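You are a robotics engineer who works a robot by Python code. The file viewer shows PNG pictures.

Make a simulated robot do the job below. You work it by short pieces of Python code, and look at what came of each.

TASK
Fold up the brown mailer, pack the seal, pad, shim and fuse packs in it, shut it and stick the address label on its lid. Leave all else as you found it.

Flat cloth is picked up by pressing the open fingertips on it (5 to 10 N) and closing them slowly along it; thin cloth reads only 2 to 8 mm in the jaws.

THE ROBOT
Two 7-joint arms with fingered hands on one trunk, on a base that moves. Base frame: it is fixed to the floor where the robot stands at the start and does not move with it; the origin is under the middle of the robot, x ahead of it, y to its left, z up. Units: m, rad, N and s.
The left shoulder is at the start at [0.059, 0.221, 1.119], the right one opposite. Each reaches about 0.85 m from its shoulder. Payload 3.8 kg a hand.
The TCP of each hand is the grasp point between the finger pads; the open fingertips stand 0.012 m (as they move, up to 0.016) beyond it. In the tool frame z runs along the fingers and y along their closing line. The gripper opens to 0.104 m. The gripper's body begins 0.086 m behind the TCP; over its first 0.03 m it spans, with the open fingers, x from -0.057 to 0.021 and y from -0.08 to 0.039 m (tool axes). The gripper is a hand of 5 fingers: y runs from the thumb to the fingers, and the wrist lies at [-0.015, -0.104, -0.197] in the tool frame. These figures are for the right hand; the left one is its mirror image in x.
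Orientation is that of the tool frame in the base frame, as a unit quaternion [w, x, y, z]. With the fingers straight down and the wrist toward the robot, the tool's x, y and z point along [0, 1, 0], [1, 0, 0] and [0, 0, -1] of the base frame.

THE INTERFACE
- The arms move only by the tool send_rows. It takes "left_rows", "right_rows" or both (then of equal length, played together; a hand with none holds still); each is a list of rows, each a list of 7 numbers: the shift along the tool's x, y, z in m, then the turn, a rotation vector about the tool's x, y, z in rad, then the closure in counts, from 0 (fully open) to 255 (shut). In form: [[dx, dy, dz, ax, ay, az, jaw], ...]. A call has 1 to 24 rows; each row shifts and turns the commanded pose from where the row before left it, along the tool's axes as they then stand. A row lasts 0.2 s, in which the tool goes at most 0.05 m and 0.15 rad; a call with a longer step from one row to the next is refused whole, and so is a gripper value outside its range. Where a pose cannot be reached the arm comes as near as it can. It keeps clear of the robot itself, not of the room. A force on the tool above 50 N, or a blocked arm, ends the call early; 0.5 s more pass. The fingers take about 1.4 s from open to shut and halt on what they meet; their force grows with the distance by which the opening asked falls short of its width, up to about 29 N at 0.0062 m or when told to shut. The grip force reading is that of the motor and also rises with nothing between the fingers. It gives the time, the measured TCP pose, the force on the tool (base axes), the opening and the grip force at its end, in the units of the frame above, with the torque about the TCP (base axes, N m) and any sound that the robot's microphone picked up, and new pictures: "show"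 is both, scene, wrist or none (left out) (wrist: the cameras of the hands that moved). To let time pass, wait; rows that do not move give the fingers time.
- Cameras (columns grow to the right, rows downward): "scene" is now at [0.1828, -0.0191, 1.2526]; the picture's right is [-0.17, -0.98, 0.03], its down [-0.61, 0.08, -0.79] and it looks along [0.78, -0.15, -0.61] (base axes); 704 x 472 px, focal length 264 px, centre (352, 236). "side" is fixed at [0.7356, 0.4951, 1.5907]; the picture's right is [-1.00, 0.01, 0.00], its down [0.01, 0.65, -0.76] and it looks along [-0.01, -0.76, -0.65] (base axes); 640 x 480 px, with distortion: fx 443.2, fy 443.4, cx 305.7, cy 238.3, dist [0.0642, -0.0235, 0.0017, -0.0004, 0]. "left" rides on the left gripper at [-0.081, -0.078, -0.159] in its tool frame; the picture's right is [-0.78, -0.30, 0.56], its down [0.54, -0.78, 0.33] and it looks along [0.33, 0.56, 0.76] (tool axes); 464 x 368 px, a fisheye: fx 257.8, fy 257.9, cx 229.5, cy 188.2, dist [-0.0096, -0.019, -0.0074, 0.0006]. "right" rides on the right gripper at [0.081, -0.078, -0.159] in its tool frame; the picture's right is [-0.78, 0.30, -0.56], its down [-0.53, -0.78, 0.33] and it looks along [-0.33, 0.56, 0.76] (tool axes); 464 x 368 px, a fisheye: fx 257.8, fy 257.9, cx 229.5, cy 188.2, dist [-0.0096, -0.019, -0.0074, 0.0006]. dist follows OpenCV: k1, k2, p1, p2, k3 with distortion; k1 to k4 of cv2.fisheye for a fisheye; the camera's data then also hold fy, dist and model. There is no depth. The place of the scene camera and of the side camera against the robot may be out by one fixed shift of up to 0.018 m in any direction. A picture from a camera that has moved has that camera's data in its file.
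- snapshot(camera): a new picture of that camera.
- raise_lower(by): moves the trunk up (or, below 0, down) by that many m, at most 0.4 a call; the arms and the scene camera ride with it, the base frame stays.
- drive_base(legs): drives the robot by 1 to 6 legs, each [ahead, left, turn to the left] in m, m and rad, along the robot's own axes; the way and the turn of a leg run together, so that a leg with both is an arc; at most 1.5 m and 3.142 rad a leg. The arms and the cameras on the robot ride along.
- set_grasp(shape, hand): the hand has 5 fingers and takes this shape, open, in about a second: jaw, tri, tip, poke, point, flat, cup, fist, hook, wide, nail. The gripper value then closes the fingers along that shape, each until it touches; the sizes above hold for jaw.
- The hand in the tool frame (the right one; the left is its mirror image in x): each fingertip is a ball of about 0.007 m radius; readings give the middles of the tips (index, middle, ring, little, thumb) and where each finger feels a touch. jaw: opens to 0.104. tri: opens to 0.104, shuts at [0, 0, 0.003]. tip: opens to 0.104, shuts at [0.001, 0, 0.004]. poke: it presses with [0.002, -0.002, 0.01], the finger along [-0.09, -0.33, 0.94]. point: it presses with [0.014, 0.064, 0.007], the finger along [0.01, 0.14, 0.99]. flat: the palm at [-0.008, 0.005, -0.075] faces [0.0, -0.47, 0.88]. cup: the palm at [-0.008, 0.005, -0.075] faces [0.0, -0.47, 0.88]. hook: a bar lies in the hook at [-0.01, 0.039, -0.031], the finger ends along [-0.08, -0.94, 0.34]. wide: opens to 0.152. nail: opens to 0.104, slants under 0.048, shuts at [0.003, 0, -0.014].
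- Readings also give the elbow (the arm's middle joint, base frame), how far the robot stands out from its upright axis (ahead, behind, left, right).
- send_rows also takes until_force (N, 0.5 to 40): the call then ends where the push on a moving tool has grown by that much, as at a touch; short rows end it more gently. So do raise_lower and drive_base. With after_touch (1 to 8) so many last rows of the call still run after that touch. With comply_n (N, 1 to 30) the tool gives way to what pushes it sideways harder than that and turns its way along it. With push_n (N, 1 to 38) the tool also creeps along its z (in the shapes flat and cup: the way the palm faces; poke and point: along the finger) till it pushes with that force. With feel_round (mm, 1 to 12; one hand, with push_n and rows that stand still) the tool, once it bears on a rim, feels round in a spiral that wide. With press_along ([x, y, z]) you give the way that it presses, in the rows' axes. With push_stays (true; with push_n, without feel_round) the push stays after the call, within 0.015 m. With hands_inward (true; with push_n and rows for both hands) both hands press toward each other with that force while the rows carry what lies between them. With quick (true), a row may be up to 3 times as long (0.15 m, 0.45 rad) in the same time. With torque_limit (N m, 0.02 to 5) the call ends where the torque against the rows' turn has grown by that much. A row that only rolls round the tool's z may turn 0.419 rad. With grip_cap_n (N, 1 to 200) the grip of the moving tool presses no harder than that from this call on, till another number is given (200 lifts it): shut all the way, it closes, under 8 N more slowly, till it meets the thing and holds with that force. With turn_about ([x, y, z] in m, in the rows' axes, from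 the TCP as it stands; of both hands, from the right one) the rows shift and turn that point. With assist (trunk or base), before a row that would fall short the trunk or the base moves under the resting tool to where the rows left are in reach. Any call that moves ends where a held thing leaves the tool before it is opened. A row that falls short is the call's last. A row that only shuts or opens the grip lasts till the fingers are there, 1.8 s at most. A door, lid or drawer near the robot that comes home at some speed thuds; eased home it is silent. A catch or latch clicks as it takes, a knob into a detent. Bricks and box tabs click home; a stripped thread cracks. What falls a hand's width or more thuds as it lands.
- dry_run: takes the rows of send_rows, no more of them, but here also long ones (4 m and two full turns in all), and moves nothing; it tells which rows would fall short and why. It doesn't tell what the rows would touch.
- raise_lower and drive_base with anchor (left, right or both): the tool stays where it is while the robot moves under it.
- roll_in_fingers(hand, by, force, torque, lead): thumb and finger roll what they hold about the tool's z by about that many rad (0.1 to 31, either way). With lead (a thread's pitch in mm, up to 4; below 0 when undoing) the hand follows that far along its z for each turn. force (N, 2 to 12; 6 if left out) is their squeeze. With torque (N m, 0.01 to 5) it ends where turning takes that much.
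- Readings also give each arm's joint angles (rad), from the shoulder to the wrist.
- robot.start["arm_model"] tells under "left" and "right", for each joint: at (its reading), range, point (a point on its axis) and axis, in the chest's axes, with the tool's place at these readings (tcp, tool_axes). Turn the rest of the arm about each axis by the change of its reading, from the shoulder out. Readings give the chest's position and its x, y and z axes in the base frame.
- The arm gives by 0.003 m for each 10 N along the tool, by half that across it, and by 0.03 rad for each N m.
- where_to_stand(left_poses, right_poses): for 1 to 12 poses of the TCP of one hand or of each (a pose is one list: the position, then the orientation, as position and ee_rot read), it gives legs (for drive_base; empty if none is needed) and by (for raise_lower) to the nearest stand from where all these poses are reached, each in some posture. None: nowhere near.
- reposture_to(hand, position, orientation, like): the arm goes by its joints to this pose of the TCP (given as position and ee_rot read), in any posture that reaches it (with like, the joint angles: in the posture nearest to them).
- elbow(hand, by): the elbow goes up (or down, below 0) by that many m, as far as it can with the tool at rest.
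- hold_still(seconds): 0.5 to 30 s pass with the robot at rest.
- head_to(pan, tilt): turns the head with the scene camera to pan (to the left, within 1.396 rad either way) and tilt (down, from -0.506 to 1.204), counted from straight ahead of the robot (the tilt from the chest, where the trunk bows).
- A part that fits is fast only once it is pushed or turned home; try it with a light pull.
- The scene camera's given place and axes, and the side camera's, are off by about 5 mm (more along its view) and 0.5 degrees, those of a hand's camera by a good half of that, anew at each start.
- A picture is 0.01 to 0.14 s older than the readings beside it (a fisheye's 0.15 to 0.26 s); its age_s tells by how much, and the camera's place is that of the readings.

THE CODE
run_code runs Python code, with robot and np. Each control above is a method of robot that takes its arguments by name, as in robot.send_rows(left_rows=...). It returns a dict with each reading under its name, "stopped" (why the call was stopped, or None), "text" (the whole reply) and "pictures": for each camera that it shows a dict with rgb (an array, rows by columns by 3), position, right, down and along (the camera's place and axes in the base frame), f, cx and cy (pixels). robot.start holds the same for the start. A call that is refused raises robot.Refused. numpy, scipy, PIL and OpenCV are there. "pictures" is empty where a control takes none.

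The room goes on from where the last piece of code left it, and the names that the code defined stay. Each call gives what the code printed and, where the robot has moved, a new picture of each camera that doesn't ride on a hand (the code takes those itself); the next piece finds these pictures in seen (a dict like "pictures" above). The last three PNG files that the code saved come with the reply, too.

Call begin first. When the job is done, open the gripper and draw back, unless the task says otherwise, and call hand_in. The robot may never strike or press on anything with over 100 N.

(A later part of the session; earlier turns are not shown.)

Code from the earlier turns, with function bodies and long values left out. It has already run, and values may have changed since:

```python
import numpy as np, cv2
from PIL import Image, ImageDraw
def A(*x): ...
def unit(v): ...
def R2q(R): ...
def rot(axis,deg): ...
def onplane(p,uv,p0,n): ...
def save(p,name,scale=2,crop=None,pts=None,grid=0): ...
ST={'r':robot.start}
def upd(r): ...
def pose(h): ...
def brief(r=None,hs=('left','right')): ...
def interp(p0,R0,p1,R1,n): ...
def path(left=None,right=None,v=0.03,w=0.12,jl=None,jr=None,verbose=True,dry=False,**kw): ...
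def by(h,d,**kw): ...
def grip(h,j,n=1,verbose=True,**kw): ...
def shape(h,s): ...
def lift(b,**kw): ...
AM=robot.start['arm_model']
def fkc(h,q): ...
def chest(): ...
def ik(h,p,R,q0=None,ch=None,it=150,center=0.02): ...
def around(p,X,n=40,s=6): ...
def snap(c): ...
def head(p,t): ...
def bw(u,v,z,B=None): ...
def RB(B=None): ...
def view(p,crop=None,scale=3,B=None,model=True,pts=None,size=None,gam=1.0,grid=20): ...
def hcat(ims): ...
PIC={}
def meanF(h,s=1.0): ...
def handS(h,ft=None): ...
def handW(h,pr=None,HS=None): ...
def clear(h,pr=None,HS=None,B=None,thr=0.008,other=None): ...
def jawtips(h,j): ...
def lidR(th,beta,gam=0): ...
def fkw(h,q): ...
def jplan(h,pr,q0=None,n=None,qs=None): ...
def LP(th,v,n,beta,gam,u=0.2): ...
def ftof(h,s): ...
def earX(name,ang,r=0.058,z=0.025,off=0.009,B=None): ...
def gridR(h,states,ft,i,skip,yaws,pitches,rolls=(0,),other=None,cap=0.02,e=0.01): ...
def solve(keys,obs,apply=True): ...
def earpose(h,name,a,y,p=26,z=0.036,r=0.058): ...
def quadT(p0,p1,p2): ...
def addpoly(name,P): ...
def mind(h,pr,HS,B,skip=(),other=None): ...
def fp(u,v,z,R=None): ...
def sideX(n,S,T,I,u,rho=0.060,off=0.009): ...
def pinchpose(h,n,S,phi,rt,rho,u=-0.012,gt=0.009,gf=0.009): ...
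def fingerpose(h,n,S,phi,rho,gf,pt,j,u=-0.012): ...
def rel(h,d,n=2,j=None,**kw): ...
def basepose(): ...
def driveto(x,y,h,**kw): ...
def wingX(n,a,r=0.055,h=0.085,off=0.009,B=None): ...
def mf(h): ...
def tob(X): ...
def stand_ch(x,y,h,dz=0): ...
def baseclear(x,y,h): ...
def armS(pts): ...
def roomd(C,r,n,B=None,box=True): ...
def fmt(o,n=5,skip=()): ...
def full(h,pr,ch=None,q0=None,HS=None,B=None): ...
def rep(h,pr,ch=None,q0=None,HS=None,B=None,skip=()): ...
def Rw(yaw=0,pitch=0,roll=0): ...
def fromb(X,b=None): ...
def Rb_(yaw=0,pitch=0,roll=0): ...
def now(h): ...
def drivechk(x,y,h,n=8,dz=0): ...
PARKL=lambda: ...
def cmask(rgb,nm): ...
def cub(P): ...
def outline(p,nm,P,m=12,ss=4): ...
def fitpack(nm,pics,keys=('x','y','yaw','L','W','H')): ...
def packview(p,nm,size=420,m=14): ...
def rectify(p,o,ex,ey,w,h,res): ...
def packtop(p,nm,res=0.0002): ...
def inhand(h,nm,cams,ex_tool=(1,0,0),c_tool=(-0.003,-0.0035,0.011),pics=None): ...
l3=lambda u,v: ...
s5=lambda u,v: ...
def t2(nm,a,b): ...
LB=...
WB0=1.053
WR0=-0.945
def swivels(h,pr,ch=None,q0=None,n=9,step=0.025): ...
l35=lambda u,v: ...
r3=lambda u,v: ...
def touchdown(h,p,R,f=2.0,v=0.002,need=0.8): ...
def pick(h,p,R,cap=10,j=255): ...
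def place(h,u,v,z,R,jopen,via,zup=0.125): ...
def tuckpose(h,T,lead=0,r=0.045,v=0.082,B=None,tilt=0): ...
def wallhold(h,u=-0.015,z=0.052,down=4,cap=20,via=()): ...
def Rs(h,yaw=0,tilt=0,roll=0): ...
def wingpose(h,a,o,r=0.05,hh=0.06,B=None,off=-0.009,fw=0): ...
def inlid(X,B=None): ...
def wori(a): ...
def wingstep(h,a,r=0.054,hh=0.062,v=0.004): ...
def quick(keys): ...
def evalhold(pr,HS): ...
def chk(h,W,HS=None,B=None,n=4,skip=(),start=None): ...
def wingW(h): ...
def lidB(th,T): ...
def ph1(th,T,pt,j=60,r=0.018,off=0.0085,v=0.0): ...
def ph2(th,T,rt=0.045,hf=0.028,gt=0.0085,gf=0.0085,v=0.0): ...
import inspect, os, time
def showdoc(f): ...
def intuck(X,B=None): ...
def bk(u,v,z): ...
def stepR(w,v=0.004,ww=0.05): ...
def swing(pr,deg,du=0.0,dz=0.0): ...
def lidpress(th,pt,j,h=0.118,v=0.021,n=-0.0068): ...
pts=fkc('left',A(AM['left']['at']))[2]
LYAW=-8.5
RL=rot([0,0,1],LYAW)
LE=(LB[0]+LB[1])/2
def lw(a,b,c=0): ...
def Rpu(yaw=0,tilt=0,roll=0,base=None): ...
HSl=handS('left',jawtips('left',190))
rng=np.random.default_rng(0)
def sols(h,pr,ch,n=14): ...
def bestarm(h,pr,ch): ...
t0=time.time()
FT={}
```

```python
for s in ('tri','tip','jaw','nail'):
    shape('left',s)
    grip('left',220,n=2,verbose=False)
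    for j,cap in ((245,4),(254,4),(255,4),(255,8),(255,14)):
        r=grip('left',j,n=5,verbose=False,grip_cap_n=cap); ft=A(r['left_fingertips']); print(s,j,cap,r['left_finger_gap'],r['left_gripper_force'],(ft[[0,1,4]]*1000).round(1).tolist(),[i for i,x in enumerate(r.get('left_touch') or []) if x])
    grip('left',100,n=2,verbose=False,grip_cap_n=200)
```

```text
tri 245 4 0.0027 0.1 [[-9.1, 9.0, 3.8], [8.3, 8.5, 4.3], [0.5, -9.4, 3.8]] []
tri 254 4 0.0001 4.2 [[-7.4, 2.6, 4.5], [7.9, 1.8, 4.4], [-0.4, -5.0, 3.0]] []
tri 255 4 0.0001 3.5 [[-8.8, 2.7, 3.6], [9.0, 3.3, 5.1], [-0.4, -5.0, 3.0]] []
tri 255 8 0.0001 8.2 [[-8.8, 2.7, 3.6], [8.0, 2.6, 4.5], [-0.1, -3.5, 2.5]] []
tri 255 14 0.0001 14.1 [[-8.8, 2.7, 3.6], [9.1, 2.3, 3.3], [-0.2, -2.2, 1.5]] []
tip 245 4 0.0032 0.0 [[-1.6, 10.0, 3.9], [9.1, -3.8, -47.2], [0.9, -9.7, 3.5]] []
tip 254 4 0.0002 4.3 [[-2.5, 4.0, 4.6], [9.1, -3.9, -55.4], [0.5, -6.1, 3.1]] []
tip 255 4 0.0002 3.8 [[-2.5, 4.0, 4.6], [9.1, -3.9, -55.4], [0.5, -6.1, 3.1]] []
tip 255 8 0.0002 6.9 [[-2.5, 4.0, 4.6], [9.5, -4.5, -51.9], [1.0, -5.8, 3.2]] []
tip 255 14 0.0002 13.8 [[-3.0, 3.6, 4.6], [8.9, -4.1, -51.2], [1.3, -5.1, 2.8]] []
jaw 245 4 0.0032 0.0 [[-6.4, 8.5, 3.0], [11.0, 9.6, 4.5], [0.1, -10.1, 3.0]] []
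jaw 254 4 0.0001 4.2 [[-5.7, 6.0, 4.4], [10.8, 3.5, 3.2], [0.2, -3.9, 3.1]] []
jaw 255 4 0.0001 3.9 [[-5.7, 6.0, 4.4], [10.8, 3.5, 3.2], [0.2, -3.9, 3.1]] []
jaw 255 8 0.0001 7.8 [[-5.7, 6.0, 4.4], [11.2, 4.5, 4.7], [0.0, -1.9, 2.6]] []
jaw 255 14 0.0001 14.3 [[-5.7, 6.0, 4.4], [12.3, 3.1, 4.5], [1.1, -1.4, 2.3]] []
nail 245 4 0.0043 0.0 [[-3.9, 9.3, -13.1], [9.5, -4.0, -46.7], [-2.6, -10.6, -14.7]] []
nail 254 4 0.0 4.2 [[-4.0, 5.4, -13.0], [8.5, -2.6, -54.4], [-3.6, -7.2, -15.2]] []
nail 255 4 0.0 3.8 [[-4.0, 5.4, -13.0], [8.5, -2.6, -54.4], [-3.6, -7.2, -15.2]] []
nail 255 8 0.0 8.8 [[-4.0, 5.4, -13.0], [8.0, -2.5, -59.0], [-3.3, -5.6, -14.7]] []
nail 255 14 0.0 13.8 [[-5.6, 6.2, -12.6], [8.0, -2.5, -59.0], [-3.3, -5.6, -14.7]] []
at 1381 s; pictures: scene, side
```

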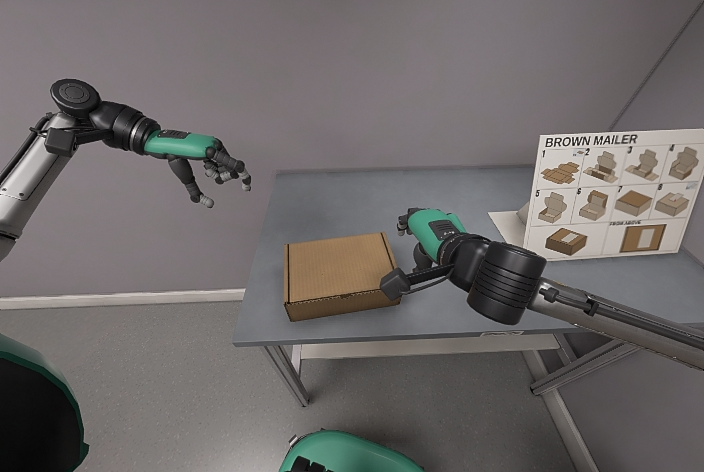

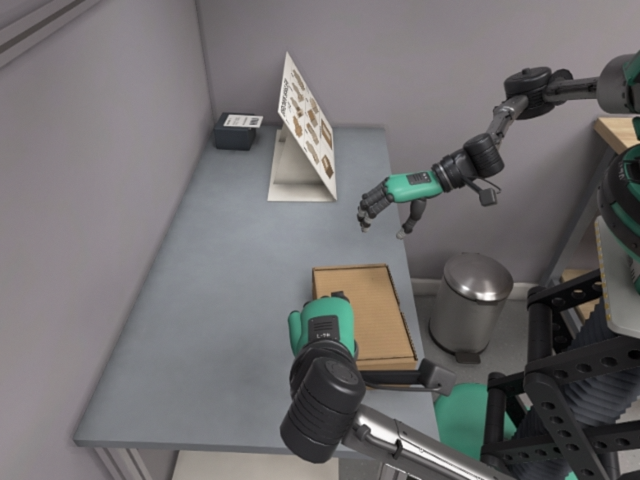

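```python
shape('left','tip'); grip('left',150,n=2,verbose=False,grip_cap_n=8)
HSl=handS('left'); print(ST['r']['left_fingertips'])
TIPC=A(0,0,0.004)
def pinchL(a,b,c,R): return (lw(a,b,c)-R@TIPC,R)
for yaw in (0,5,10):
  for tilt in (10,20):
    pr=pinchL(0.013,0.012,0,Rpu(yaw,tilt)); print(yaw,tilt,fmt(roomd(*handW('left',pr,HSl),box=False),4,('label',)))
pr=pinchL(0.013,0.012,0,Rpu(3,17))
q0=A([1.42,1.23,-2.1,1.03,-0.54,0.42,-1.])
for x,y,h in ((0.305,-0.265,-1.57),(0.305,-0.21,-1.57),(0.31,-0.16,-1.57),(0.305,-0.265,-1.45),(0.30,-0.22,-1.3),(0.305,-0.265,-1.7),(0.28,-0.24,-1.57)):
    print((x,y,h),baseclear(x,y,h))
    for dz in (-0.06,-0.02,0.02,0.06):
        ch_=stand_ch(x,y,h,dz); S=swivels('left',pr,ch_,q0=q0,n=12)
        print('    dz',dz,'e %.3f'%S[0][1],[(int(1000*min(v[0] for v in roomd(*armS(o[4]),box=False).values())),round(o[4][3][2],2)) for o in S[::2]],'q4 %.2f'%S[0][0][3])
```

```text
[[0.0006, 0.0249, 0.0029], [0.0092, -0.004, -0.0464], [0.0248, -0.0072, -0.0558], [0.036, -0.009, -0.062], [0.0002, -0.0266, 0.0021]]
0 10 disp/idx1 4, table/idx1 27, wallB/cam 44, cardfoot/lit1 52, card/wrist 57, cardleg2/idx3 71, cardleg/wri
0 20 disp/idx2 6, table/idx1 36, card/wrist 42, wallB/cam 45, cardfoot/ring1 61, cardleg2/idx3 73, cardleg/wr
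5 10 disp/idx1 8, table/idx1 27, card/wrist 42, cardfoot/lit1 51, wallB/cam 57, cardleg/wrist 61, cardleg2/ri
5 20 disp/idx2 10, card/wrist 28, table/idx1 36, wallB/cam 57, cardfoot/ring1 59, cardleg2/ring1 73, cardleg/
10 10 disp/idx2 12, table/idx1 27, card/wrist 28, cardleg/wrist 49, cardfoot/lit1 50, cardleg2/ring1 66, wallB
10 20 disp/idx3 13, card/wrist 15, table/idx1 36, cardfoot/ring1 57, cardleg2/ring1 69, wallB/cam 69, cardleg/
(0.305, -0.265, -1.57) {'bin': 0.105, 'pedal': 0.046, 'legL': 0.14, 'shelf': 0.055, 'rack': 0.327, 'table': 0.029}
    dz -0.06 e 0.000 [(-12, np.float64(1.03)), (1, np.float64(1.05)), (6, np.float64(1.09)), (8, np.float64(1.15)), (14, np.float64(1.18)), (19, np.float64(1.2)), (25, np.float64(1.23))] q4 1.23
    dz -0.02 e 0.000 [(-30, np.float64(1.05)), (-13, np.float64(1.08)), (-3, np.float64(1.11)), (5, np.float64(1.16)), (16, np.float64(1.2)), (24, np.float64(1.23)), (29, np.float64(1.25))] q4 1.16
    dz 0.02 e 0.000 [(-35, np.float64(1.08)), (-29, np.float64(1.1)), (-17, np.float64(1.13)), (0, np.float64(1.18)), (17, np.float64(1.22)), (26, np.float64(1.25)), (29, np.float64(1.27))] q4 1.06
    dz 0.06 e 0.000 [(-36, np.float64(1.13)), (-32, np.float64(1.13)), (-28, np.float64(1.15)), (-4, np.float64(1.19)), (16, np.float64(1.23)), (25, np.float64(1.26)), (28, np.float64(1.29)), (29, np.float64(1.31))] q4 0.92
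(0.305, -0.21, -1.57) {'bin': 0.159, 'pedal': 0.1, 'legL': 0.117, 'shelf': 0.055, 'rack': 0.365, 'table': 0.033}
    dz -0.06 e 0.000 [(-32, np.float64(1.05)), (-23, np.float64(1.06)), (-8, np.float64(1.09)), (-4, np.float64(1.13)), (1, np.float64(1.17)), (8, np.float64(1.2)), (14, np.float64(1.23))] q4 0.94
    dz -0.02 e 0.000 [(-36, np.float64(1.09)), (-28, np.float64(1.1)), (-17, np.float64(1.13)), (-4, np.float64(1.17)), (6, np.float64(1.21)), (14, np.float64(1.23))] q4 0.84
    dz 0.02 e 0.000 [(-29, np.float64(1.13)), (-32, np.float64(1.15)), (-14, np.float64(1.18)), (1, np.float64(1.21)), (10, np.float64(1.23)), (14, np.float64(1.26))] q4 0.69
    dz 0.06 e 0.000 [(-22, np.float64(1.19)), (-17, np.float64(1.19)), (-9, np.float64(1.21)), (-2, np.float64(1.22)), (2, np.float64(1.24)), (5, np.float64(1.25))] q4 0.42
(0.31, -0.16, -1.57) {'bin': 0.209, 'pedal': 0.15, 'legL': 0.092, 'shelf': 0.05, 'rack': 0.405, 'table': 0.031}
    dz -0.06 e 0.000 [(-33, np.float64(1.11)), (-27, np.float64(1.12)), (-25, np.float64(1.14)), (-19, np.float64(1.17)), (-13, np.float64(1.19))] q4 0.50
    dz -0.02 e 0.002 [(-23, np.float64(1.18))] q4 0.19
    dz 0.02 e 0.018 [(-24, np.float64(1.19))] q4 0.03
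    dz 0.06 e 0.034 [(-23, np.float64(1.21))] q4 0.03
(0.305, -0.265, -1.45) {'bin': 0.092, 'pedal': 0.032, 'legL': 0.168, 'shelf': 0.042, 'rack': 0.327, 'table': 0.016}
    dz -0.06 e 0.000 [(-35, np.float64(1.03)), (-18, np.float64(1.04)), (-3, np.float64(1.06)), (2, np.float64(1.11)), (5, np.float64(1.15)), (13, np.float64(1.19)), (21, np.float64(1.23))] q4 1.11
    dz -0.02 e 0.000 [(-37, np.float64(1.06)), (-35, np.float64(1.07)), (-16, np.float64(1.09)), (-7, np.float64(1.13)), (4, np.float64(1.18)), (16, np.float64(1.21)), (23, np.float64(1.25))] q4 1.02
    dz 0.02 e 0.000 [(-30, np.float64(1.1)), (-33, np.float64(1.11)), (-24, np.float64(1.13)), (-6, np.float64(1.17)), (11, np.float64(1.21)), (21, np.float64(1.25)), (24, np.float64(1.27))] q4 0.91
    dz 0.06 e 0.000 [(-33, np.float64(1.15)), (-28, np.float64(1.16)), (-6, np.float64(1.19)), (10, np.float64(1.23)), (19, np.float64(1.26)), (21, np.float64(1.28))] q4 0.75
(0.3, -0.22, -1.3) {'bin': 0.121, 'pedal': 0.061, 'legL': 0.172, 'shelf': 0.035, 'rack': 0.355, 'table': 0.01}
    dz -0.06 e 0.000 [(-28, np.float64(1.16)), (-28, np.float64(1.16)), (-28, np.float64(1.16)), (-28, np.float64(1.16)), (-28, np.float64(1.16))] q4 0.19
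    dz -0.02 e 0.012 [(-24, np.float64(1.18))] q4 0.28
    dz 0.02 e 0.026 [(-26, np.float64(1.2))] q4 0.10
    dz 0.06 e 0.042 [(-25, np.float64(1.22))] q4 0.14
(0.305, -0.265, -1.7) {'bin': 0.123, 'pedal': 0.065, 'legL': 0.113, 'shelf': 0.071, 'rack': 0.331, 'table': 0.023}
    dz -0.06 e 0.000 [(21, np.float64(1.21)), (23, np.float64(1.21)), (24, np.float64(1.22)), (26, np.float64(1.23)), (30, np.float64(1.25)), (31, np.float64(1.29)), (29, np.float64(1.31))] q4 1.34
    dz -0.02 e 0.000 [(-2, np.float64(1.11)), (3, np.float64(1.15)), (18, np.float64(1.2)), (27, np.float64(1.23)), (28, np.float64(1.24)), (29, np.float64(1.24)), (30, np.float64(1.25))] q4 1.27
    dz 0.02 e 0.000 [(-22, np.float64(1.1)), (-12, np.float64(1.14)), (5, np.float64(1.18)), (24, np.float64(1.23)), (30, np.float64(1.26)), (31, np.float64(1.27)), (33, np.float64(1.28))] q4 1.17
    dz 0.06 e 0.000 [(-36, np.float64(1.12)), (-28, np.float64(1.14)), (-6, np.float64(1.18)), (17, np.float64(1.23)), (28, np.float64(1.26)), (31, np.float64(1.28)), (33, np.float64(1.3))] q4 1.05
(0.28, -0.24, -1.57) {'bin': 0.125, 'pedal': 0.068, 'legL': 0.151, 'shelf': 0.08, 'rack': 0.326, 'table': 0.056}
    dz -0.06 e 0.000 [(-35, np.float64(1.04)), (-34, np.float64(1.05)), (-18, np.float64(1.07)), (-11, np.float64(1.12)), (-7, np.float64(1.16)), (0, np.float64(1.19)), (8, np.float64(1.22))] q4 0.98
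    dz -0.02 e 0.000 [(-30, np.float64(1.08)), (-30, np.float64(1.09)), (-25, np.float64(1.12)), (-15, np.float64(1.16)), (-1, np.float64(1.2)), (9, np.float64(1.22)), (14, np.float64(1.25))] q4 0.89
    dz 0.02 e 0.000 [(-36, np.float64(1.12)), (-33, np.float64(1.13)), (-26, np.float64(1.16)), (-6, np.float64(1.2)), (5, np.float64(1.23)), (12, np.float64(1.25))] q4 0.76
    dz 0.06 e 0.000 [(-30, np.float64(1.17)), (-23, np.float64(1.18)), (-11, np.float64(1.2)), (-1, np.float64(1.23)), (5, np.float64(1.25)), (7, np.float64(1.26))] q4 0.54
at 1383 s; pictures: scene, side
```

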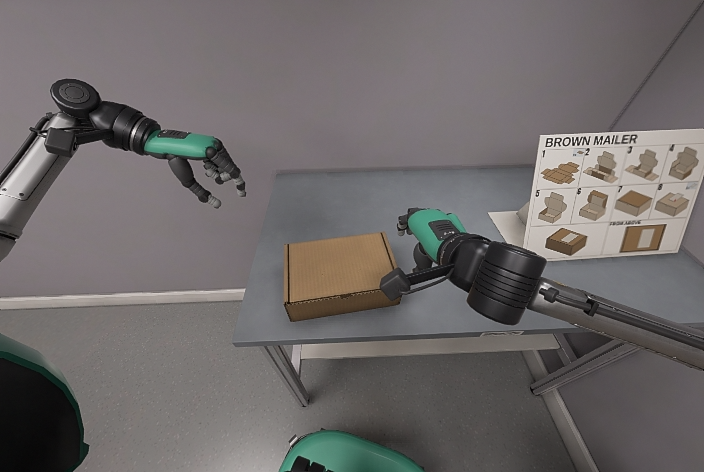

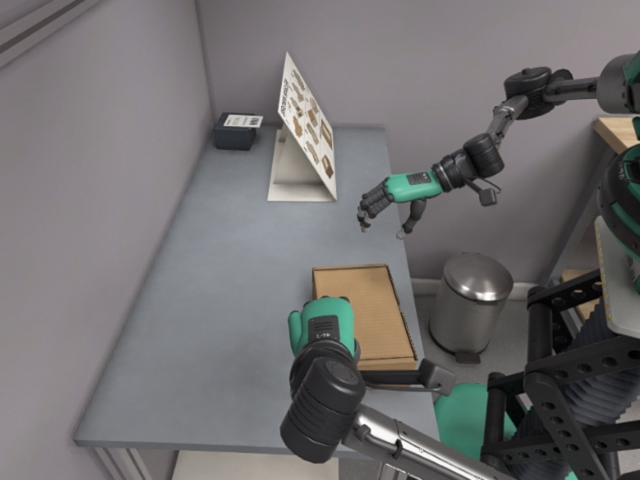

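```python
HSc=handS('left',FT['tip'][230])
def placeL(rho,tilt=0,yaw=0,L=0.103,ue=0.0605,v=-0.008,z0=0.081):
    R=Rpu(yaw,tilt,rho,base=RB()); X=bw(ue-L*np.cos(np.radians(rho)),v,z0+L*np.sin(np.radians(rho))); return (X-R@TIPC,R)
for rho in (25,30,35,45):
    for tilt in (0,10): print(rho,tilt,clear('left',placeL(rho,tilt),HSc,thr=0.025).split('| other')[0])
pr=placeL(35,5)
def bestq(h,pr,ch):
    res=[]
    for q in sols(h,pr,ch,n=10):
        S=[o for o in swivels(h,pr,ch,q0=q,n=8)]
        o=max(S,key=lambda o:min(o[3],0.5)); res.append(o)
    return sorted(res,key=lambda o:-o[3])
for st in ((0.173,-0.031,-0.398,0),(0.25,0.05,-0.8,0),(0.28,0.15,-1.0,0),(0.29,0.22,-1.2,0),(0.27,0.0,-1.2,0)):
    ch_=stand_ch(*st); print(st,baseclear(*st[:3]))
    for o in bestq('left',pr,ch_)[:3]: print('     m %.2f'%o[3],o[0].round(2),o[4][3].round(2))
```

```text
25 0 F:palm 14,mid1 18,ring1 20 | LID:idx1 -4,idx2 -3,palm -2 | TUCK:palm 10,mid1 13,mid2 16 | WL:palm 15,idx1 24 | eFL:palm 25 | TL:palm 19 | IL:palm 19 
25 10 LID:idx1 2,idx2 3,palm 12 | TUCK:mid1 22,idx1 22,mid2 23 | WL:palm 21 | TL:palm 25 | IL:palm 25 
30 0 F:palm 23 | LID:idx1 5,idx2 6,palm 7 | TUCK:palm 19,idx1 21,mid1 22 | WL:palm 20 | TL:palm 23 | IL:palm 23 
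30 10 LID:idx1 11,idx2 12,palm 20 
35 0 LID:idx1 14,palm 15,idx2 15 
35 10 LID:idx1 20,idx2 21 
45 0 other:thumb3-idx3 94
45 10 other:thumb3-idx3 92
(0.173, -0.031, -0.398, 0) {'bin': 0.279, 'pedal': 0.219, 'legL': 0.077, 'shelf': 0.176, 'rack': 0.49, 'table': 0.16}
     m 0.58 [ 0.1   0.73 -0.15  1.84 -1.45  1.43 -0.51] [0.39 0.33 1.06]
     m 0.15 [-0.98  2.41  0.15  1.84 -2.62 -0.78  1.4 ] [0.54 0.26 1.38]
     m 0.15 [-1.    2.33  0.23  1.84  0.37  0.75 -1.64] [0.53 0.28 1.36]
(0.25, 0.05, -0.8, 0) {'bin': 0.354, 'pedal': 0.294, 'legL': -0.021, 'shelf': 0.074, 'rack': 0.55, 'table': 0.063}
     m 0.19 [-0.49  0.28  0.37  2.32  1.36 -1.47  2.76] [0.41 0.34 1.03]
     m 0.19 [-0.95  1.18  0.4   2.32 -1.22  0.62 -0.45] [0.57 0.43 1.2 ]
     m 0.19 [-0.67  2.29 -0.31  2.32  1.18  0.59 -2.42] [0.68 0.25 1.41]
(0.28, 0.15, -1.0, 0) {'bin': 0.46, 'pedal': 0.401, 'legL': -0.068, 'shelf': 0.042, 'rack': 0.636, 'table': 0.039}
     m 0.12 [-0.99  1.43  0.32  2.39 -1.66  0.21  0.18] [0.71 0.42 1.24]
     m 0.12 [-0.36  1.69 -0.39  2.39  2.13  0.01  2.79] [0.74 0.38 1.29]
     m 0.12 [-0.23  1.66 -0.5   2.39  1.27 -0.02 -2.64] [0.74 0.39 1.29]
(0.29, 0.22, -1.2, 0) {'bin': 0.541, 'pedal': 0.483, 'legL': -0.067, 'shelf': 0.039, 'rack': 0.7, 'table': 0.04}
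     m 0.12 [-0.98  1.37  0.32  2.4  -2.34  0.22  0.92] [0.76 0.41 1.23]
     m 0.12 [-0.45  1.76 -0.33  2.4   2.33  0.22  2.75] [0.79 0.35 1.31]
     m 0.12 [-0.68  2.06 -0.19  2.4  -1.12 -0.46  0.09] [0.78 0.28 1.36]
(0.27, 0.0, -1.2, 0) {'bin': 0.321, 'pedal': 0.263, 'legL': 0.051, 'shelf': 0.059, 'rack': 0.501, 'table': 0.047}
     m 0.04 [-0.99 -0.23  0.91  2.48  1.64 -1.51  2.39] [0.36 0.27 1.12]
     m 0.04 [-1.   -0.22  0.91  2.48 -1.5   1.5  -0.75] [0.36 0.27 1.12]
     m 0.04 [ 0.86  2.32 -2.13  2.48  0.22  0.5  -2.05] [0.65 0.28 1.39]
at 1383 s; pictures: none, as the robot has not moved
```

```python
STAND=(0.305,-0.265,-1.60); HOME=(0.173,-0.031,-0.398)
ch_=stand_ch(*STAND,0.095)
# left travel pose, given at the far stand, turned into the robot frame
def tobase(pr,st):
    Rz=rot([0,0,1],-np.degrees(st[2])); return Rz@(pr[0]-A(st[0],st[1],0)),Rz@pr[1]
def frombase(pr,st=None):
    st=basepose() if st is None else st; Rz=rot([0,0,1],np.degrees(st[2])); return Rz@pr[0]+A(st[0],st[1],0),Rz@pr[1]
for X,R in ((A(0.72,-0.66,1.22),Rpu(-25,15)),(A(0.66,-0.66,1.22),Rpu(-35,15)),(A(0.80,-0.72,1.20),Rpu(-15,15))):
    S=swivels('left',(X,R),ch_,q0=q0,n=8); print(tobase((X,R),STAND)[0],[(o[0].round(2).tolist(),o[4][3].round(2).tolist()) for o in S[::4]])
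    print(fmt(roomd(*handW('left',(X,R),HSl))))
now('right'); now('left')
```

```text
[0.3827 0.4264 1.22  ] [([2.9, 2.43, -2.29, 2.13, -1.78, 1.73, -0.55], [0.74, -0.26, 1.17]), ([2.47, 2.2, -2.12, 2.13, -1.55, 1.4, -0.51], [0.78, -0.21, 1.25]), ([1.82, 2.07, -1.73, 2.13, -1.31, 1.07, -0.56], [0.8, -0.19, 1.35]), ([1.08, 2.1, -1.24, 2.13, -0.98, 0.78, -0.73], [0.79, -0.19, 1.45])]
card/idx1 67, cardleg/idx1 107
[0.3845 0.3664 1.22  ] [([2.85, 2.34, -2.37, 2.19, -1.67, 1.65, -0.56], [0.75, -0.26, 1.19]), ([2.37, 2.1, -2.13, 2.19, -1.45, 1.31, -0.56], [0.79, -0.22, 1.28]), ([1.6, 1.99, -1.59, 2.19, -1.2, 1.0, -0.65], [0.81, -0.2, 1.38]), ([0.81, 2.09, -1.03, 2.19, -0.84, 0.72, -0.88], [0.79, -0.22, 1.48])]
card/palm 101, cardleg/idx1 129
[0.4404 0.5081 1.2   ] [([2.9, 2.22, -2.41, 1.82, -1.79, 1.48, -0.53], [0.77, -0.27, 1.22]), ([2.3, 1.96, -2.14, 1.82, -1.48, 1.13, -0.5], [0.81, -0.24, 1.31]), ([1.21, 1.89, -1.35, 1.82, -1.13, 0.81, -0.61], [0.81, -0.24, 1.41]), ([0.35, 2.08, -0.81, 1.82, -0.54, 0.56, -0.97], [0.79, -0.28, 1.5])]
card/idx2 38, wallB/cam 107, cardleg/palm 120
right elb [0.2342, -0.4758, 1.1651] q [ 1.08  0.71 -1.44  2.2   0.22 -1.11  1.18] 
    hand: SR/thumb3 67, F/thumb3 67, IR/thumb3 68, LID/thumb3 68, TUCK/thumb3 69, WR/thu 
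    arm: 
left elb [0.423, 0.3754, 1.1319] q [ 0.2   0.98  0.22  1.6   1.92 -1.61 -0.96] 
    hand:  
    arm:
at 1383 s; pictures: none, as the robot has not moved
```

```python
lift(0.095)
PR=(fromb((0.36,-0.24,1.27)),Rb_(35,35))
r=path(right=[PR],dry=True)
if 'every row' in r['text']: path(right=[PR],v=0.03)
Rtr=rot([0,0,1],np.degrees(basepose()[2])+90)
PL=(fromb((0.50,0.34,1.25)),Rpu(-15,15,base=Rtr))
S=swivels('left',PL,None,q0=A(0.8,0.9,-1.1,1.6,-1.0,0.9,-0.8),n=10)
for o in S[::2]: print(o[0].round(2),o[4][3].round(2),'m %.2f'%o[3])
print(PL[0],pose('left')[0]); now('right')
```

```text
chest [0.1441, -0.0183, 1.3798] [-0.449, 0.007]
right hand would fall short: row 1 (row 1: joint 4 at its end (1 is at the shoulder); short by 0.166 m and 0.157 rad; the last pose is in reach with the trunk moved by -0.1 m; with assist the robot looks for a place from which the rows are in reach)
right fingertips at the last pose, as now bent (base frame): [[0.444, -0.377, 1.291], [0.447, -0.394, 1.291], [0.449, -0.41, 1.294], [0.447, -0.427, 1.305], [0.382, -0.397, 1.247]]
[ 0.26  0.85  0.15  2.1  -2.14  1.6   0.1 ] [0.42 0.35 1.21] m 0.41
[ 0.22  1.03  0.09  2.1  -2.03  1.46  0.18] [0.42 0.38 1.24] m 0.41
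[ 0.2   1.21  0.04  2.1  -1.93  1.31  0.25] [0.42 0.4  1.29] m 0.41
[ 0.2   1.39 -0.06  2.1  -1.84  1.15  0.3 ] [0.41 0.42 1.33] m 0.41
[ 0.55  1.53 -0.47  2.1  -1.76  1.02  0.34] [0.41 0.43 1.37] m 0.41
[ 1.11  1.55 -1.04  2.1  -1.75  1.    0.34] [0.41 0.43 1.38] m 0.41
[ 1.67  1.55 -1.6   2.1  -1.75  0.99  0.34] [0.41 0.43 1.38] m 0.41
[ 2.23  1.55 -2.17  2.1  -1.74  0.98  0.34] [0.41 0.43 1.39] m 0.39
[0.7654 0.09   1.25  ] [0.691  0.1423 1.1802]
right elb [0.1857, -0.4171, 1.1626] q [ 0.54  0.54 -0.96  2.17  0.15 -1.16  0.74] 
    hand:  
    arm:
at 1385 s; pictures: scene, side
```

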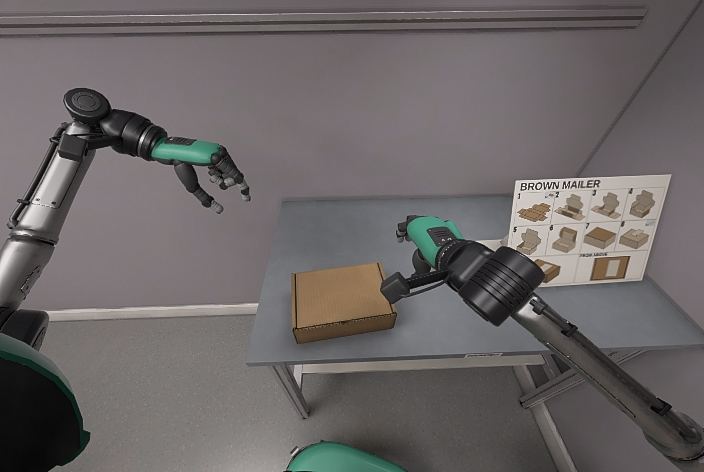

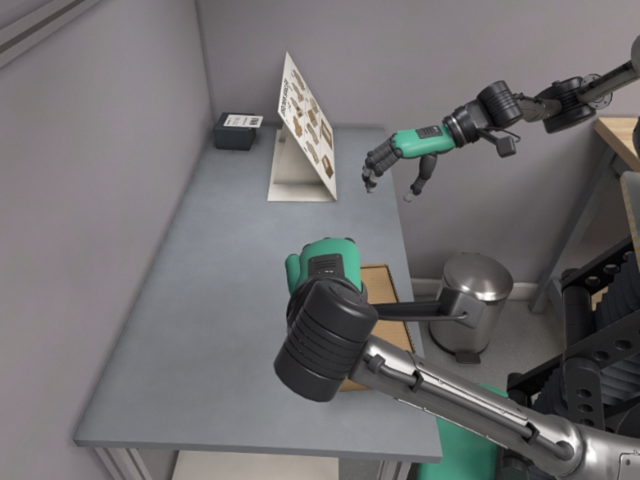

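```python
PL=(fromb((0.52,0.34,1.26)),Rpu(-15,15,base=Rtr))
ql=ik('left',*PL,q0=A(0.6,1.4,-0.6,2.0,-1.75,1.0,0.3),center=0)[0]; print(ql.round(2))
qa=A(ST['r']['left_joint angles'])
cp,cR=chest()
for t in np.linspace(0,1,7):
    q=qa+(ql-qa)*t; pr=fkw('left',q); print(pr[0].round(2),fmt(roomd(*handW('left',pr)),2),clear('left',pr).split('other')[-1])
```

```text
[ 0.7   1.42 -0.55  2.02 -1.8   1.13  0.3 ]
[0.69 0.14 1.18]  :idx2-idx1 268
[0.83 0.18 1.19]  :cam-cam 332
[0.92 0.22 1.31]  :cam-palm 348
[0.91 0.16 1.46]  :wrist-cam 364
[0.83 0.04 1.49]  :palm-palm 329
[ 0.78 -0.01  1.37]  :idx1-idx1 233
[0.78 0.08 1.26]  :lit1-idx1 259
at 1385 s; pictures: none, as the robot has not moved
```

```python
try:
    r=upd(robot.reposture_to(hand='left',position=[float(x) for x in PL[0]],orientation=R2q(PL[1]),like=[float(x) for x in ql])); brief(r)
except robot.Refused as e: print('refused',e)
now('left'); print(drivechk(0.225,-0.21,-1.57))
```

```text
L [0.7842, 0.0823, 1.2607] F [-0.9, 0.3, 0.0] gap 0.043 gf 0.0 tip q [0.724, 1.431, -0.576, 2.025, -1.785, 1.115, 0.305]
R [0.5831, -0.1778, 1.1144] F [0.5, 1.2, 0.3] gap 0.0648 gf 0.1 jaw q [0.541, 0.543, -0.96, 2.169, 0.15, -1.161, 0.742]
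left elb [0.4301, 0.4107, 1.3536] q [ 0.72  1.43 -0.58  2.02 -1.78  1.12  0.3 ] 
    hand:  
    arm: 
drive: arms card/l.idx2 118 | base {'bin': 0.15, 'pedal': 0.098, 'legL': 0.067, 'shelf': 0.095, 'rack': 0.313, 'table': 0.074}
0.067
at 1390 s; pictures: scene, side
```

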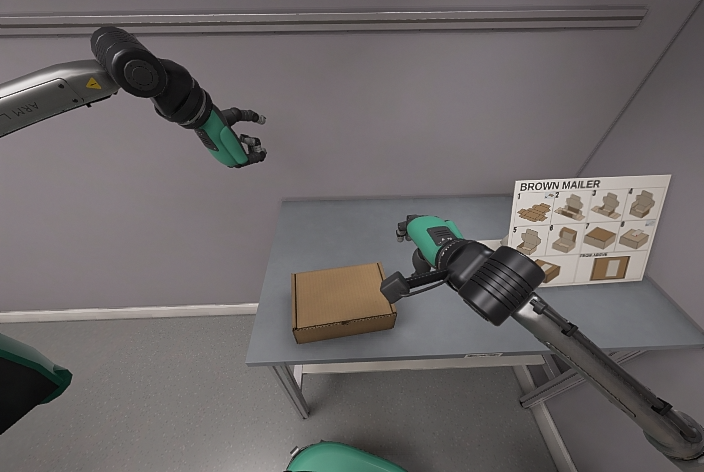

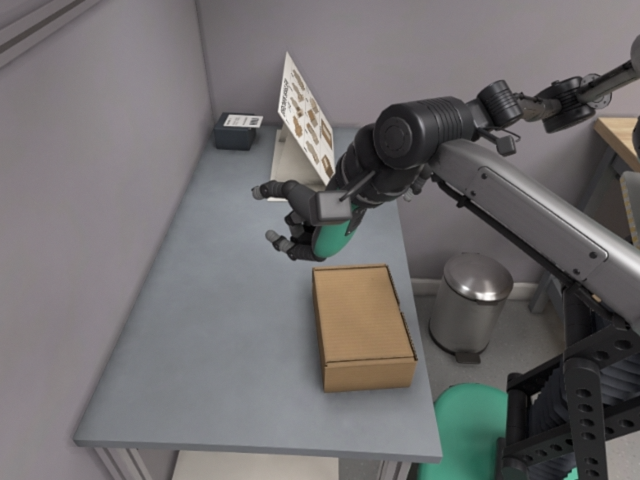

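```python
r=driveto(0.225,-0.21,-1.57)
if not r['stopped']:
    c=drivechk(0.305,-0.265,-1.60)
    if c>0.02: r=driveto(0.305,-0.265,-1.60)
now('left'); now('right'); print(pose('left')[0],pose('right')[0])
p=head(0.9,0.75)
```

```text
leg [ 0.1888 -0.0594] -1.174
base [0.2274, -0.2106, -1.573] [0.543, 0.384, 0.578, 0.415]
drive: arms wallR/l.thumb3 141 | base {'bin': 0.109, 'pedal': 0.05, 'legL': 0.133, 'shelf': 0.058, 'rack': 0.314, 'table': 0.033}
leg [0.0532 0.0784] -0.027000000000000135
base [0.3091, -0.2653, -1.594] [0.547, 0.337, 0.582, 0.412]
left elb [0.8138, -0.3429, 1.3541] q [ 0.72  1.43 -0.58  2.02 -1.78  1.11  0.3 ] 
    hand: wallR/thumb3 138 
    arm: 
right elb [-0.0484, -0.4178, 1.1635] q [ 0.54  0.54 -0.96  2.17  0.15 -1.16  0.74] 
    hand:  
    arm: 
[ 0.6381 -0.797   1.2575] [ 0.3225 -0.7036  1.1125]
at 1397 s; pictures: scene, side
```

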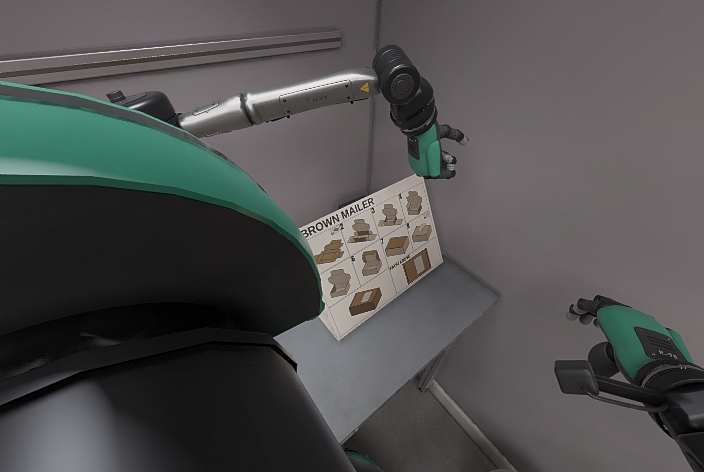

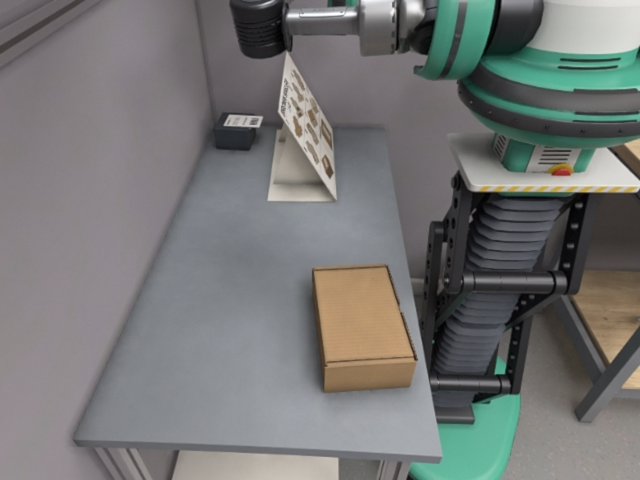

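```python
p=seen['scene']; s=seen['side']
nW=unit(A(1,-0.06,0)); pW=A(WB0,-0.9,1.2); print(WB0,WR0)
for uv in ((341,28),(341,47),(100,48),(100,72)): print(onplane(p,uv,pW,nW))
for uv in ((0,40),(0,70),(45,0),(85,0)): print('side',onplane(s,uv,pW,nW))
PIC['left']=snap('left'); save(PIC['left'],'a.png',2.2)
save(p,'b.png',4,crop=(250,10,420,90))
```

```text
1.053 -0.945
[ 1.0556 -0.8567  1.4325]
[ 1.0557 -0.8553  1.3928]
[ 1.0859 -0.3521  1.431 ]
[ 1.087  -0.3341  1.3973]
side [ 1.1017 -0.0883  1.4123]
side [ 1.1031 -0.0655  1.3845]
side [ 1.0942 -0.2127  1.4283]
side [ 1.0875 -0.3256  1.4033]
at 1397 s; pictures: a.png, b.png
```

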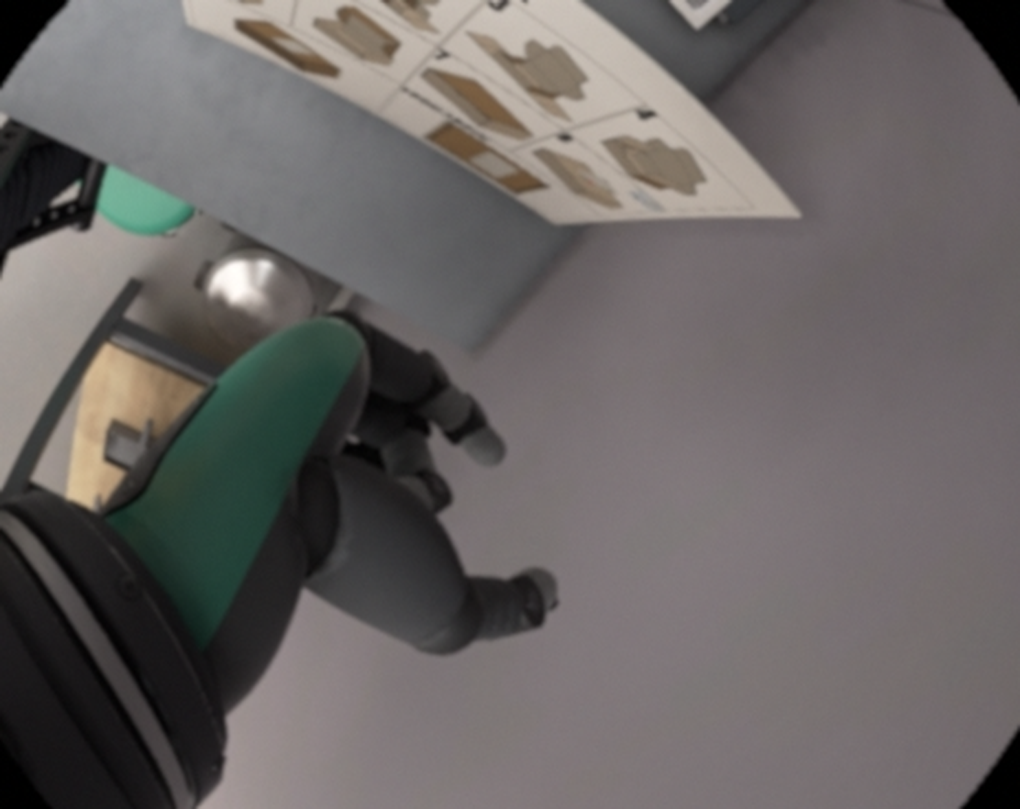

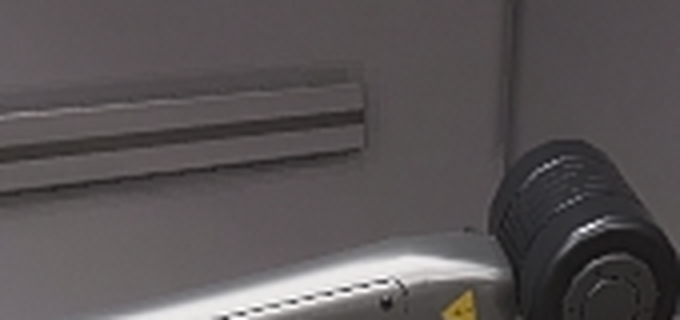

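```python
HSl=handS('left')
def pathchk(h,W,n=4,HS=None,skip=('label',)):
    q=A(ST['r'][h+'_joint angles']); p_=pose(h); wh={}; wa={}
    for k,w in enumerate(W):
        for x in interp(*p_[:2],*w[:2],n):
            q,e,a,m,pts=ik(h,*x,q0=q,center=0.0,it=40)
            for D,o in ((wh,roomd(*handW(h,x,HS))),(wa,roomd(*armS(pts)))):
                for kk,v in o.items():
                    if kk not in skip and v[0]<D.get(kk,(9,))[0]: D[kk]=(v[0],v[1]+'@%d'%k)
        p_=w[:2]
    print('hand',fmt(wh,4),'\narm',fmt(wa,3),'q',q.round(2),'e %.3f'%e,'elb',pts[3].round(2)); return min(min(v[0] for v in wh.values()),min(v[0] for v in wa.values()))
W=[(A(0.80,-0.77,1.22),Rpu(-5,15)),(A(0.885,-0.76,1.20),Rpu(2,17))]
c=pathchk('left',W); r=path(left=W,dry=True)
if c>0.025 and 'every row' in r['text']:
    path(left=W,v=0.02); now('left')
    PIC['l1']=snap('left'); save(PIC['l1'],'a.png',2.2,pts=LB)
```

```text
hand wallB/cam@1 56, card/idx2@0 56, cardleg2/idx2@0 137 
arm wallB/fore@1 146 q [ 0.59  1.77 -0.81  1.56 -1.2   0.76 -0.35] e 0.000 elb [ 0.82 -0.29  1.42]
every row is in reach
left fingertips at the last pose, as now bent (base frame): [[0.887, -0.757, 1.171], [0.883, -0.717, 1.216], [0.867, -0.709, 1.222], [0.856, -0.701, 1.226], [0.885, -0.773, 1.227]]
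L [ 0.8869 -0.7627  1.1983] err [ 0.0019 -0.0027 -0.0017] ang 0.2 F [0.3, -0.5, -0.3] gap 0.043 gf 0.0
left elb [0.8189, -0.2858, 1.418] q [ 0.6   1.75 -0.81  1.55 -1.21  0.76 -0.35] 
    hand: wallB/cam 54, card/lit1 82 
    arm: wallB/fore 145
at 1401 s; pictures: scene, side, a.png
```

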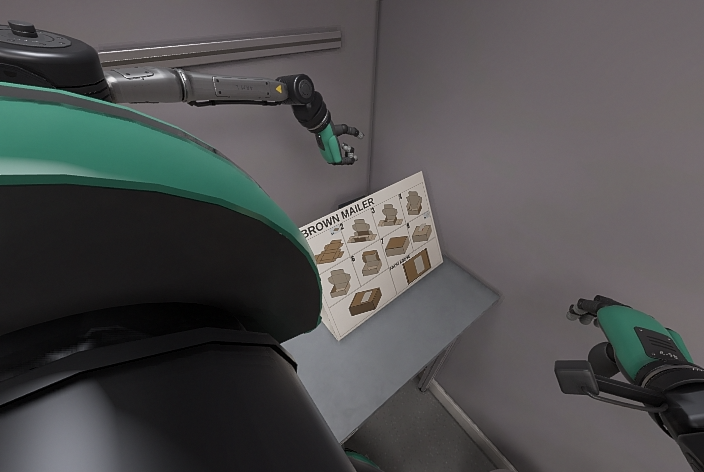

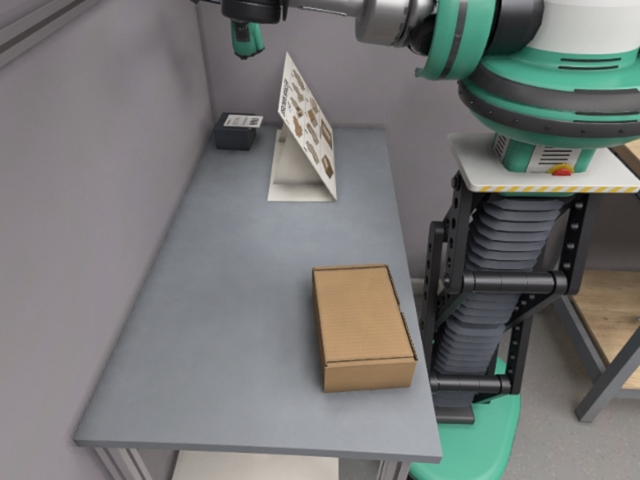

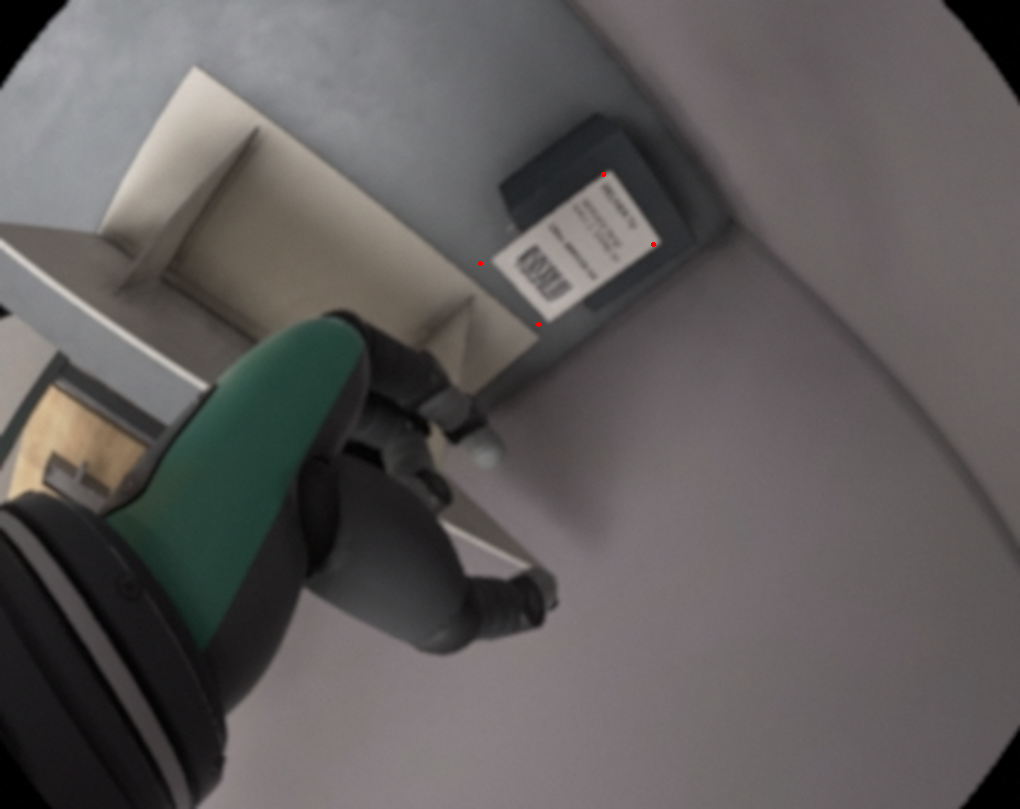

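```python
lift(-0.075); now('left'); print(pose('left')[0],pose('right')[0])
PIC['l2']=snap('left')
W=[(A(0.888,-0.76,1.04),Rpu(2,17))]
c=pathchk('left',W); r=path(left=W,dry=True)
if c>0.025 and 'every row' in r['text']:
    path(left=W,v=0.02); now('left'); meanF('left',0.5)
    PIC['l3']=snap('left')
    Image.fromarray(hcat([view(PIC[k],crop=(170,30,350,210),scale=4,model=False,pts=LB) for k in ('l2','l3')])).save('a.png')
```

```text
chest [0.3069, -0.2419, 1.3061] [-0.375, 0.081]
left elb [0.8165, -0.2932, 1.3644] q [ 0.43  1.82 -0.7   1.57 -1.1   0.7  -0.39] 
    hand: card/palm 39, wallB/cam 55, cardleg/palm 112, cardleg2/idx3 140 
    arm: wallB/fore 146
[ 0.8866 -0.7615  1.126 ] [ 0.3182 -0.702   1.0415]
hand card/palm@0 38, wallB/cam@0 53, disp/idx2@0 79, cardleg/palm@0 90, cardleg2/idx3@0 125, table/idx1@0 142 
arm card/fore@0 86, cardleg/fore@0 138, wallB/fore@0 143 q [ 0.38  1.7  -0.8   1.51 -1.12  0.55 -0.46] e 0.000 elb [ 0.82 -0.31  1.33]
every row is in reach
left fingertips at the last pose, as now bent (base frame): [[0.888, -0.756, 1.01], [0.885, -0.716, 1.055], [0.868, -0.707, 1.061], [0.857, -0.7, 1.065], [0.886, -0.772, 1.066]]
L [ 0.887  -0.7596  1.0392] err [-0.001   0.0004 -0.0008] ang 0.3 F [-0.1, -0.1, -0.8] gap 0.043 gf 0.0
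left elb [0.8185, -0.3077, 1.3302] q [ 0.37  1.7  -0.8   1.52 -1.13  0.54 -0.45] 
    hand: card/palm 53, wallB/cam 54, disp/idx2 79, label/idx2 83, cardleg/palm 89, card 
    arm: card/fore 84, cardleg/fore 136, wallB/fore 145
at 1404 s; pictures: scene, side, a.png
```

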